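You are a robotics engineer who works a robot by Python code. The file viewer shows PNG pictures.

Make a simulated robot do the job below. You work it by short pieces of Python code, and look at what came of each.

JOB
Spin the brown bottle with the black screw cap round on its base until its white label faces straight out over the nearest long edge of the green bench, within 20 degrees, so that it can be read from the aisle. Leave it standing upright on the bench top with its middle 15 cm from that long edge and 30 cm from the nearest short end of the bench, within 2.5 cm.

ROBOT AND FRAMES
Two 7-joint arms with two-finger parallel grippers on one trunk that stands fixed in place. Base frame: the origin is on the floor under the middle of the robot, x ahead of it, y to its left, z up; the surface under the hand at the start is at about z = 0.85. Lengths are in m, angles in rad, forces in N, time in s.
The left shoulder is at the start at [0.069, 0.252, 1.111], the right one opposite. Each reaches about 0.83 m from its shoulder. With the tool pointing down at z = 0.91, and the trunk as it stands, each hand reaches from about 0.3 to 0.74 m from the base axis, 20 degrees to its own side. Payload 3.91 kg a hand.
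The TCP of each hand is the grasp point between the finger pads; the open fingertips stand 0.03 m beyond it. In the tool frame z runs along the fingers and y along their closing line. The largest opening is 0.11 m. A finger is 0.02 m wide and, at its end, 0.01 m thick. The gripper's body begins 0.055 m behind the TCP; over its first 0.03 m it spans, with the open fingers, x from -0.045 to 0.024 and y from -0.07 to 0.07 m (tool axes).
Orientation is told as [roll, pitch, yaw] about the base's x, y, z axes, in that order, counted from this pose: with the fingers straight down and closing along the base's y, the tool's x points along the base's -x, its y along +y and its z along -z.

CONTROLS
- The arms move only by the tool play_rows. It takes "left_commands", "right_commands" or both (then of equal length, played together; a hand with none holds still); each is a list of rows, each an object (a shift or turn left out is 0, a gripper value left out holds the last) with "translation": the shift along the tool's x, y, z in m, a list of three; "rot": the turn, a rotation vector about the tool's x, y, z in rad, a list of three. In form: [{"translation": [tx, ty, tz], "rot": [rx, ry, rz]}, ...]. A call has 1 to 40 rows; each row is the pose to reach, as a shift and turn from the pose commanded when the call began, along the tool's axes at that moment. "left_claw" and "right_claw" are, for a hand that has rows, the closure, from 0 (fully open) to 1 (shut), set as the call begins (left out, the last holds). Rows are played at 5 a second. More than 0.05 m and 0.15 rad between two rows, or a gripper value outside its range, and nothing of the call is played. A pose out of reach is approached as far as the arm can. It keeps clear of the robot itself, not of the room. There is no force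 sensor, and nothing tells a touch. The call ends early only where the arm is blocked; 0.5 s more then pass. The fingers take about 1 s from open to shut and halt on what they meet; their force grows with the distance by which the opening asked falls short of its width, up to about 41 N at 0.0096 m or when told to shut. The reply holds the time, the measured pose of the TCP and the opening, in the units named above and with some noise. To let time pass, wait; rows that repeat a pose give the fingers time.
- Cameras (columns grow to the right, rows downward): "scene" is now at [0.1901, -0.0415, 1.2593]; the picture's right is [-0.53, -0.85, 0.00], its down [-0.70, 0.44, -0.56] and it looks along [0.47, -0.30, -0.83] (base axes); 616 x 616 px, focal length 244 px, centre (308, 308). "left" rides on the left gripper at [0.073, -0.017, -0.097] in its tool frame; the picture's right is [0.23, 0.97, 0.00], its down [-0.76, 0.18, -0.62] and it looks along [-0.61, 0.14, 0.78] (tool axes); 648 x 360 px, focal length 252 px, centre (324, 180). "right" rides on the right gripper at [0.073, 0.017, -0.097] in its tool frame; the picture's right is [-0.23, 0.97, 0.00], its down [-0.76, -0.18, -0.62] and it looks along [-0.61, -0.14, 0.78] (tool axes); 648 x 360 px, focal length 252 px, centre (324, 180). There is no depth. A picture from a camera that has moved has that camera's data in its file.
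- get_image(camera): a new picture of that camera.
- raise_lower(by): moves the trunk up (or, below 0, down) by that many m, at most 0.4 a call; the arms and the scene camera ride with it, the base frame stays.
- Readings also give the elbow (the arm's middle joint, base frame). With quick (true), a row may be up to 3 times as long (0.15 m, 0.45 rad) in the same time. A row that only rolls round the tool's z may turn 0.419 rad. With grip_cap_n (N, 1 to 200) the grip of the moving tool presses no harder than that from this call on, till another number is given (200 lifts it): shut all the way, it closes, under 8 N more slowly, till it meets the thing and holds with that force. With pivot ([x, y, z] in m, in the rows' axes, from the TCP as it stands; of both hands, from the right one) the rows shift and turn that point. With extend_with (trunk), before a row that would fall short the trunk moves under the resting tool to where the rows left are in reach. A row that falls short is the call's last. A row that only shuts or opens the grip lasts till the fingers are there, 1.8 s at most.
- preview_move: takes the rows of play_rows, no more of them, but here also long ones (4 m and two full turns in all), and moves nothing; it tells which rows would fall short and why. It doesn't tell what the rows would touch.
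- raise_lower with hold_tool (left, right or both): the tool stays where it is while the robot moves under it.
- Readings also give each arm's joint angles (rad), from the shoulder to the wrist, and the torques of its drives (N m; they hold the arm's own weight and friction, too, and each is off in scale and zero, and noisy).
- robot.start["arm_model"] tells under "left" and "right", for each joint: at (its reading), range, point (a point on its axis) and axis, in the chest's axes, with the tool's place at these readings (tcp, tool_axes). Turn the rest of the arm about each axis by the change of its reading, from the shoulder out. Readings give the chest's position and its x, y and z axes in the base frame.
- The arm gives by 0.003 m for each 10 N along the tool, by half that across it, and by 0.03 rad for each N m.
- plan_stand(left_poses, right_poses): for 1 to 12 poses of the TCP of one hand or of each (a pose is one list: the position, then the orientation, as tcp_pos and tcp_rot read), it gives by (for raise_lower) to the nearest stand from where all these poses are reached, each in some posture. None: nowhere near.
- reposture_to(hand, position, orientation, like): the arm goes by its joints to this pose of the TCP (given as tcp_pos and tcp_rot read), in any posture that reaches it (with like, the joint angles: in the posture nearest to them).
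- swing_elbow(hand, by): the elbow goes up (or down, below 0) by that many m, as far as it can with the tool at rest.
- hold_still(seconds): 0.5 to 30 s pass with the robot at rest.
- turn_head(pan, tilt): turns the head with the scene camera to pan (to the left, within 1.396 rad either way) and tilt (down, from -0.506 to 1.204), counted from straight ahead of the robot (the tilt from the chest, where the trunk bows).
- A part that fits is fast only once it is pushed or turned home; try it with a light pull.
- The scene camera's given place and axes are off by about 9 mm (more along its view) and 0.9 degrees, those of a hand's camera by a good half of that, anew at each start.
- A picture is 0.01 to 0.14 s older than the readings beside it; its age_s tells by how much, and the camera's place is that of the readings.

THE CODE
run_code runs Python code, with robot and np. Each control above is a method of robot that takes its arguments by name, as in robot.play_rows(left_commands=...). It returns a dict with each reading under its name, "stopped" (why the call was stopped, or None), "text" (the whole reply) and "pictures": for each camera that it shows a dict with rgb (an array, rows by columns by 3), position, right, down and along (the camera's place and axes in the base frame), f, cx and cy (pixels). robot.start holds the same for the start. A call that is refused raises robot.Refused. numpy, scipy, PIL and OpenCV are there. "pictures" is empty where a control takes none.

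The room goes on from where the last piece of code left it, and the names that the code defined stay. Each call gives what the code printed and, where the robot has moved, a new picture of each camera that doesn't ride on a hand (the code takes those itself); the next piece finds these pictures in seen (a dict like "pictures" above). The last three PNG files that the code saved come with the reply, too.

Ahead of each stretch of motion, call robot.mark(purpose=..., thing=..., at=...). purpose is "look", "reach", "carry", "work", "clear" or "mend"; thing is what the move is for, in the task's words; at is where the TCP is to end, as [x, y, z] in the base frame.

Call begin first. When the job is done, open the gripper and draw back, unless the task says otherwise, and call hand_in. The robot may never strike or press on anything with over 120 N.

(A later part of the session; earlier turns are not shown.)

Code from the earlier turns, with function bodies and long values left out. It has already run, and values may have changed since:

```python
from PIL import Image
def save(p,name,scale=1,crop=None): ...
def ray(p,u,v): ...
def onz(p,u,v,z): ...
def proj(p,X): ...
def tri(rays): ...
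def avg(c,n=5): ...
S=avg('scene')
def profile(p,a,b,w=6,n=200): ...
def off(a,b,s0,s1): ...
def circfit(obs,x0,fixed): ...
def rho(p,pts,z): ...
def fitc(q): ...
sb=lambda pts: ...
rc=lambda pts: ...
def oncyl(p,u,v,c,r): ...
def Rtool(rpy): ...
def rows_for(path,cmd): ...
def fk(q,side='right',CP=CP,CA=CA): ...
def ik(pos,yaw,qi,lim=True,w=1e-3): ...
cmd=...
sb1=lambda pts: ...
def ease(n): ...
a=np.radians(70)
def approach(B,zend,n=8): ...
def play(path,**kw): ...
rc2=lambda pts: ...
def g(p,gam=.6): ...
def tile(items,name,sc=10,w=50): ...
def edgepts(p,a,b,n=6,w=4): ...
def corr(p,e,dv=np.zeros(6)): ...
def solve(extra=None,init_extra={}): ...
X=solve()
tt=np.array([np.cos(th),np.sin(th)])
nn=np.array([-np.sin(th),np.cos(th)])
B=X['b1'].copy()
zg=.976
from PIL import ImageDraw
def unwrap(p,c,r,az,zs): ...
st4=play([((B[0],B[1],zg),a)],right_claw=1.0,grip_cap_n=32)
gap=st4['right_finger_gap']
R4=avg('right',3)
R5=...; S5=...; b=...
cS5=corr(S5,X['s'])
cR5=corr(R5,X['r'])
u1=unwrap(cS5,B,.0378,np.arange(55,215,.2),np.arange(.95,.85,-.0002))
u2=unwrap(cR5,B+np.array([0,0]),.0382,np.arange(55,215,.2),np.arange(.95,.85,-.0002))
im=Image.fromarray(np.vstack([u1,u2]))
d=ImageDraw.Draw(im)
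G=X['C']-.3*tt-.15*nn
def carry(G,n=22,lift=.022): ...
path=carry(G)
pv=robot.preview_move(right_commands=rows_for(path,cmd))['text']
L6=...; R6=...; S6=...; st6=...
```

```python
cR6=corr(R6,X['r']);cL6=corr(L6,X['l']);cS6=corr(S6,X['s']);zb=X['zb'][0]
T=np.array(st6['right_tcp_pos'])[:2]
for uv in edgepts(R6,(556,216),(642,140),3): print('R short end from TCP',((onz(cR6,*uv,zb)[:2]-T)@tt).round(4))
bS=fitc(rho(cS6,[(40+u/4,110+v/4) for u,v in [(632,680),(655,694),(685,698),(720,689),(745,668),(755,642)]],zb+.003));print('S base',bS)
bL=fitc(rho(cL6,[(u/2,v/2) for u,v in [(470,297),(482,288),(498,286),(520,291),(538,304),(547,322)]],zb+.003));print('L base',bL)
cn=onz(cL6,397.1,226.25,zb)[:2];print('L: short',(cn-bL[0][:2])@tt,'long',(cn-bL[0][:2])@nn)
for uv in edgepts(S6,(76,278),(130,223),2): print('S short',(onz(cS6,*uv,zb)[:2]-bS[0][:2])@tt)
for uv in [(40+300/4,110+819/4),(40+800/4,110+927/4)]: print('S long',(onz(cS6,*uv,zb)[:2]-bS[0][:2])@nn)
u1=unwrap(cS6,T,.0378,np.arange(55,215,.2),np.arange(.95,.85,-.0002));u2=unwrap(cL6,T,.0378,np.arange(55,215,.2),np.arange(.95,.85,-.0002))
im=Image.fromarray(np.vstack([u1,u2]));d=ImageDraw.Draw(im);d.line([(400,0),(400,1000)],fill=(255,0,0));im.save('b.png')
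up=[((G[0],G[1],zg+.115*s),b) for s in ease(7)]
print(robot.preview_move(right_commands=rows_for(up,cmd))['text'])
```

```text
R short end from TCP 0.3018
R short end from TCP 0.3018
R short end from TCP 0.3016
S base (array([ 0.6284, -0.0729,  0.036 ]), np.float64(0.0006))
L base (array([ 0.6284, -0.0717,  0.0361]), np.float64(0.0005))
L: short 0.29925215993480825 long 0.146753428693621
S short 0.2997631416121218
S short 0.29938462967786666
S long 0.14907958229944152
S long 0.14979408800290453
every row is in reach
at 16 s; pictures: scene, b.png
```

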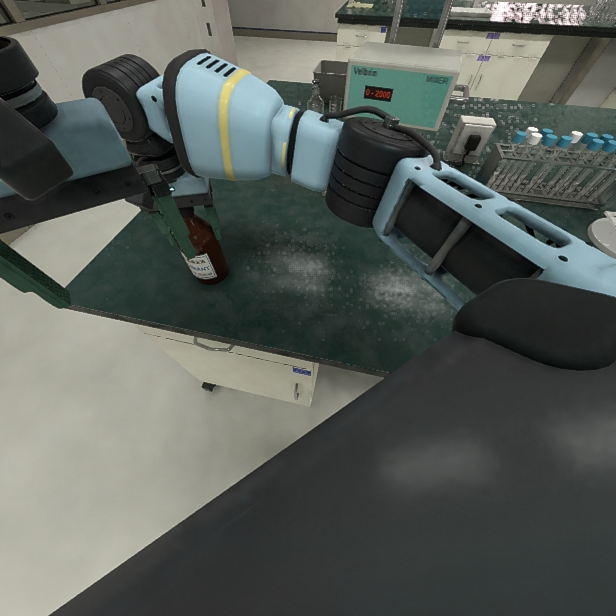

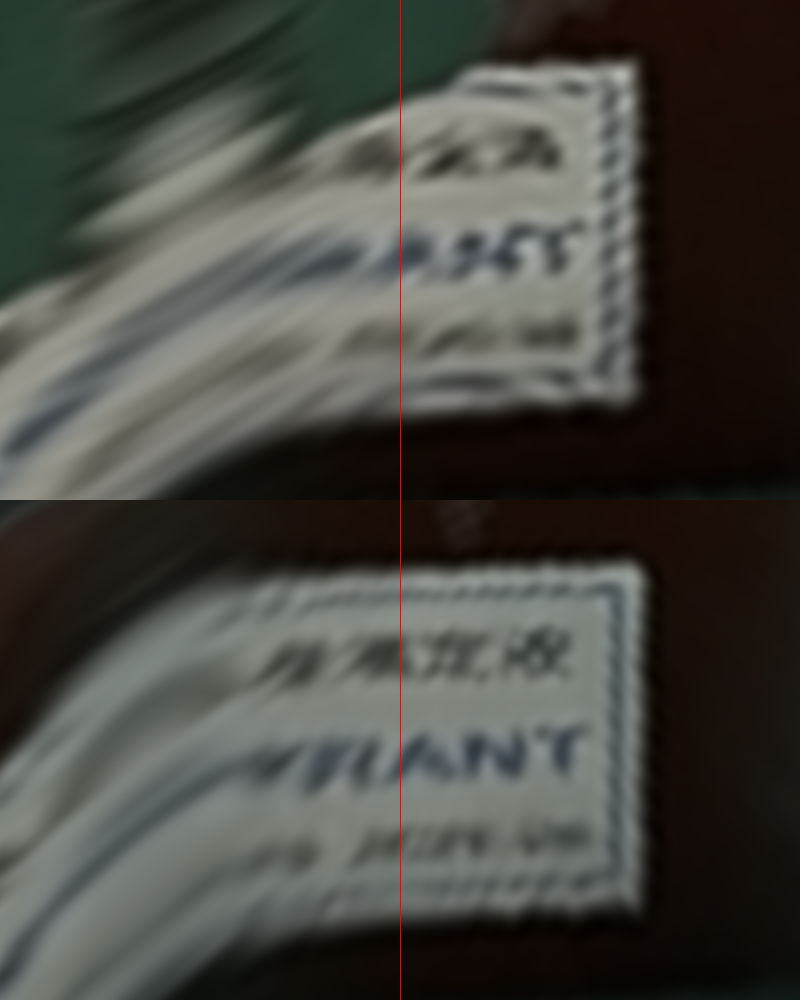

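```python
sm=lambda w:(lambda w:w*w*(3-2*w))(np.clip(w,0,1))
Eend=np.array([.60,-.16]);n=13
path=[((*(G+(Eend-G)*sm((u-.5)/.5)),zg+.135*sm(u/.72)),b) for u in np.arange(1,n+1)/n]
print(np.array([p for p,_ in path]).round(3))
pv=robot.preview_move(right_commands=rows_for(path,cmd))['text'];print(pv)
if 'every row' in pv:
    robot.mark(purpose='clear',thing='brown bottle with the black screw cap',at=[float(v) for v in path[-1][0]])
    st7=play([((G[0],G[1],zg),b)],right_claw=0.0)
    if st7['right_finger_gap']>.1:
        st8=play(path)
    R8=avg('right');S8=avg('scene');L8=avg('left')
    save(g(R8,.8),'r8.png',2);save(g(L8,.7),'l8.png',2);save(g(S8,.7),'s8.png',4,(40,110,340,350))
```

```text
[[ 0.629 -0.075  0.98 ]
 [ 0.629 -0.075  0.992]
 [ 0.629 -0.075  1.009]
 [ 0.629 -0.075  1.029]
 [ 0.629 -0.075  1.05 ]
 [ 0.629 -0.075  1.071]
 [ 0.629 -0.077  1.09 ]
 [ 0.625 -0.087  1.103]
 [ 0.62  -0.103  1.11 ]
 [ 0.613 -0.123  1.111]
 [ 0.607 -0.141  1.111]
 [ 0.602 -0.155  1.111]
 [ 0.6   -0.16   1.111]]
every row is in reach
stopped None
time_s: 17.0
left_tcp_pos: [0.4309, 0.0078, 1.1125]
left_tcp_rot: [0.0, 0.001, -0.001]
left_finger_gap: 0.1102
left_joint angles: [2.199, 0.202, -1.206, 1.674, 1.766, -1.944, 1.534]
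left_joint torques: [16.52, 0.03, 8.44, 0.61, 0.02, 0.04, 0.01]
left_elbow: [0.3903, 0.2916, 1.1844]
right_tcp_pos: [0.6293, -0.0761, 0.9767]
right_tcp_rot: [0.001, -0.002, -0.352]
right_finger_gap: 0.1098
right_joint angles: [2.023, 0.159, -1.358, 0.99, 1.426, -1.726, 1.166]
right_joint torques: [19.8, -1.06, 7.28, 0.5, -0.1, -0.06, 0.05]
right_elbow: [0.3987, -0.2759, 1.1219]
right joints allow a turn about the tool's z of: [1.745, -4.014]
trunk travel left (down, up): [-0.392, 0.122]
chest position: [0.0498, 0.0, 1.134]
chest axes: [[0.8856, 0.0, -0.4645], [0.0, 1.0, 0.0], [0.4645, 0.0, 0.8856]]
head pan, tilt: [-0.562, 0.979]
stopped None
time_s: 20.0
left_tcp_pos: [0.4312, 0.008, 1.1136]
left_tcp_rot: [0.0, 0.001, -0.001]
left_finger_gap: 0.1102
left_joint angles: [2.182, 0.206, -1.215, 1.679, 1.758, -1.934, 1.532]
left_joint torques: [16.66, -0.91, 8.2, 0.76, 0.0, -0.05, -0.05]
left_elbow: [0.3926, 0.2903, 1.1915]
right_tcp_pos: [0.6002, -0.16, 1.1109]
right_tcp_rot: [0.001, -0.002, -0.352]
right_finger_gap: 0.1098
right_joint angles: [2.21, 0.375, -1.304, 1.161, 1.581, -1.93, 1.157]
right_joint torques: [19.53, -1.36, 7.69, -0.61, -0.07, -0.12, 0.03]
right_elbow: [0.3812, -0.3489, 1.1932]
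right joints allow a turn about the tool's z of: [1.92, -4.014]
trunk travel left (down, up): [-0.392, 0.122]
chest position: [0.0464, 0.0003, 1.1422]
chest axes: [[0.89, 0.0, -0.4559], [0.0, 1.0, 0.0], [0.4559, 0.0, 0.89]]
head pan, tilt: [-0.562, 0.979]
at 20 s; pictures: scene, r8.png, l8.png, s8.png
```

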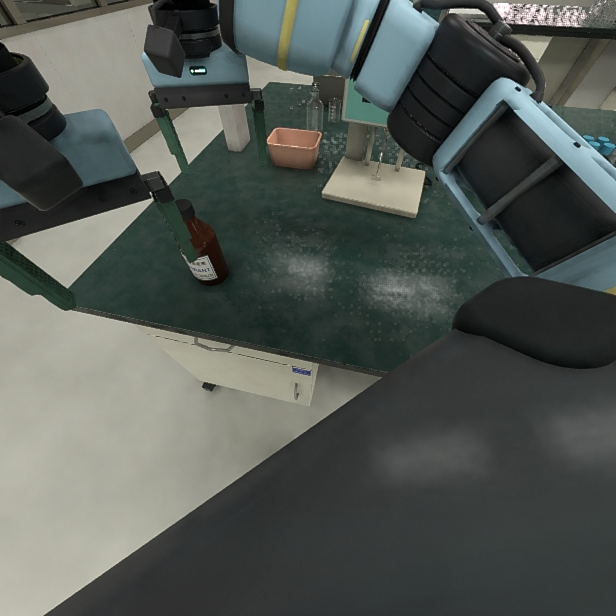

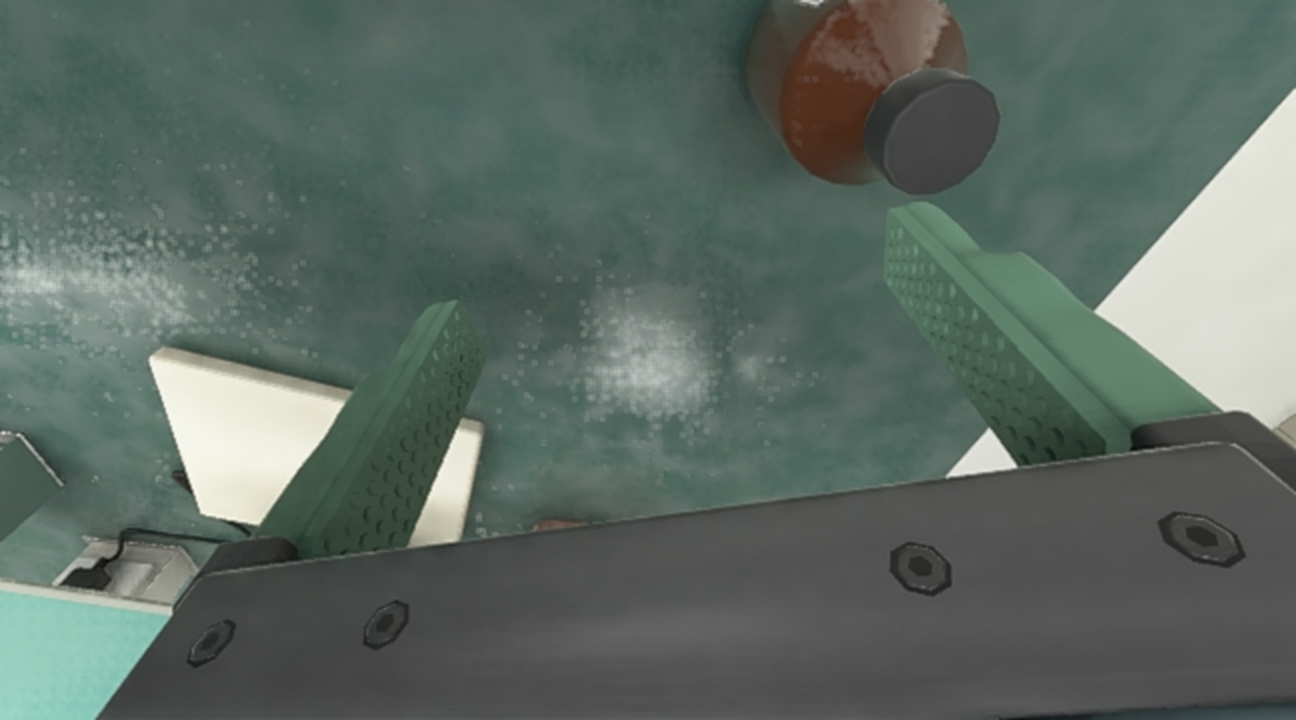

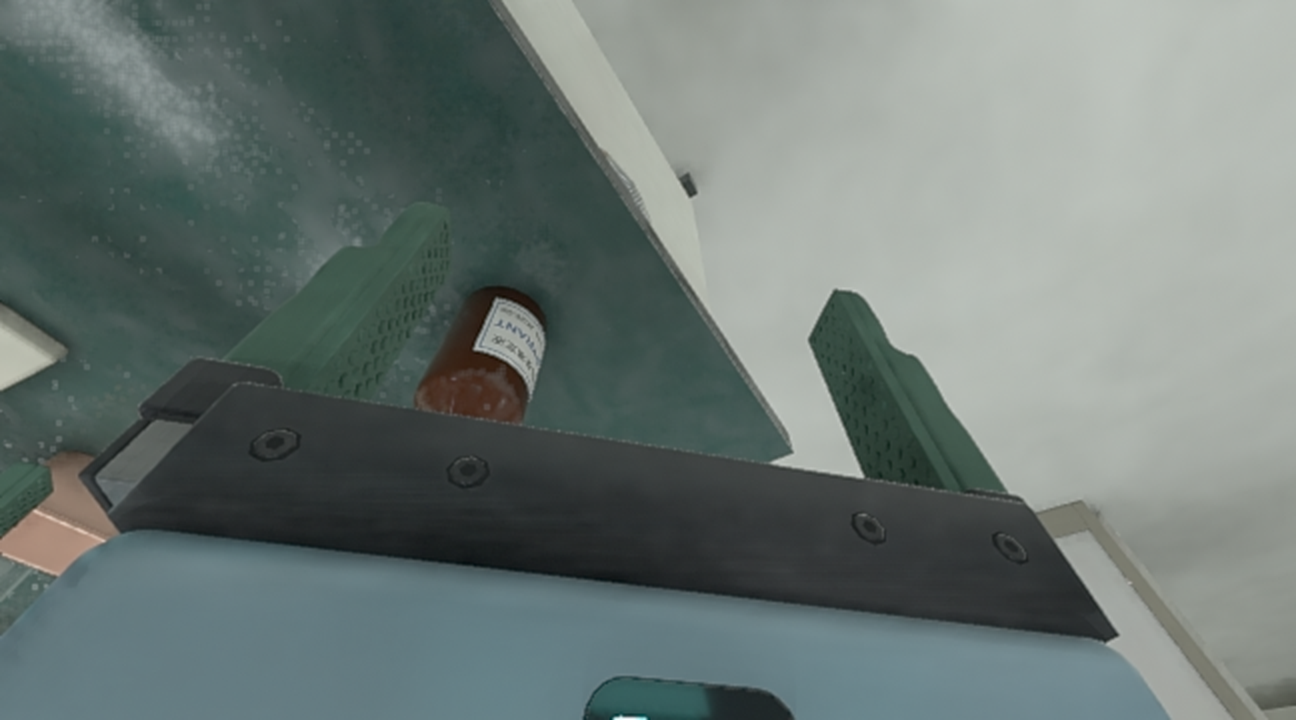

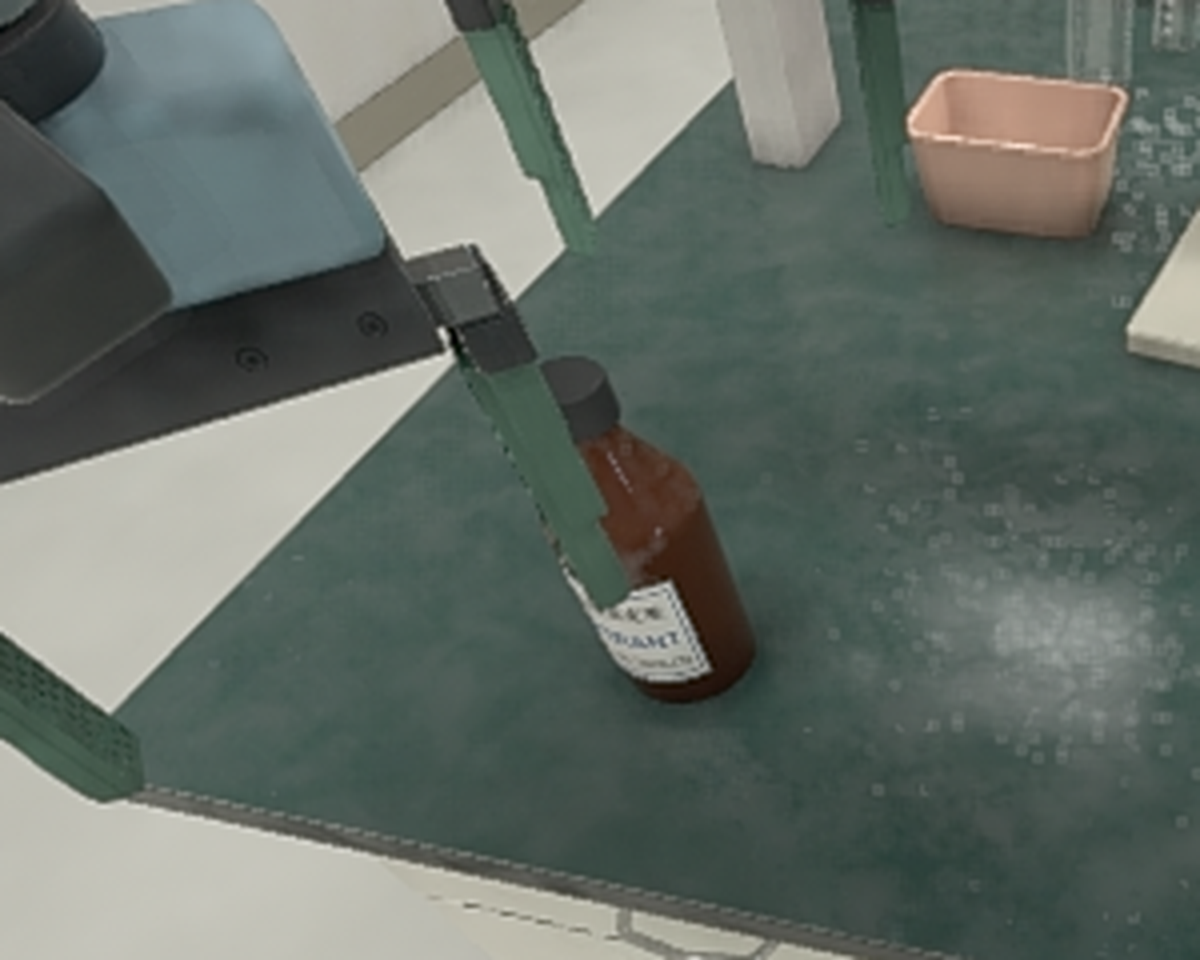

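```python
cR8=corr(R8,X['r'])
c8=fitc(rho(cR8,[(u/2,v/2) for u,v in [(884,150),(895,113),(925,87),(965,78),(994,97),(999,125),(982,162),(952,186),(918,194),(893,178)]],X['cap'][0]))[0];print('cap',c8)
print('to short end',(X['C']-c8[:2])@tt,'to long edge',(X['C']-c8[:2])@nn)
for uv in edgepts(R8,(553,152),(644,49),3): print('short end in this picture',((onz(cR8,*uv,zb)[:2]-c8[:2])@tt).round(4))
cS=corr(S,X['s'])
for nm,uv in [('far corner',(270,76.5)),('far edge at picture border',(616,104.5))]:
    P_=onz(cS,*uv,zb)[:2]-X['C'];print(nm,'along front',-P_@tt,'depth',-P_@nn)
```

```text
cap [ 0.6307 -0.0725  0.0176]
to short end 0.297041853160958 to long edge 0.14879877834417907
short end in this picture 0.2984
short end in this picture 0.2984
short end in this picture 0.2976
far corner along front 0.0008762365670451333 depth 1.5189734231958207
far edge at picture border along front 1.6618105337333813 depth 1.5003544300298084
at 20 s; pictures: none, as the robot has not moved
```

Request:
hand_in()

```text
Handed in.
```

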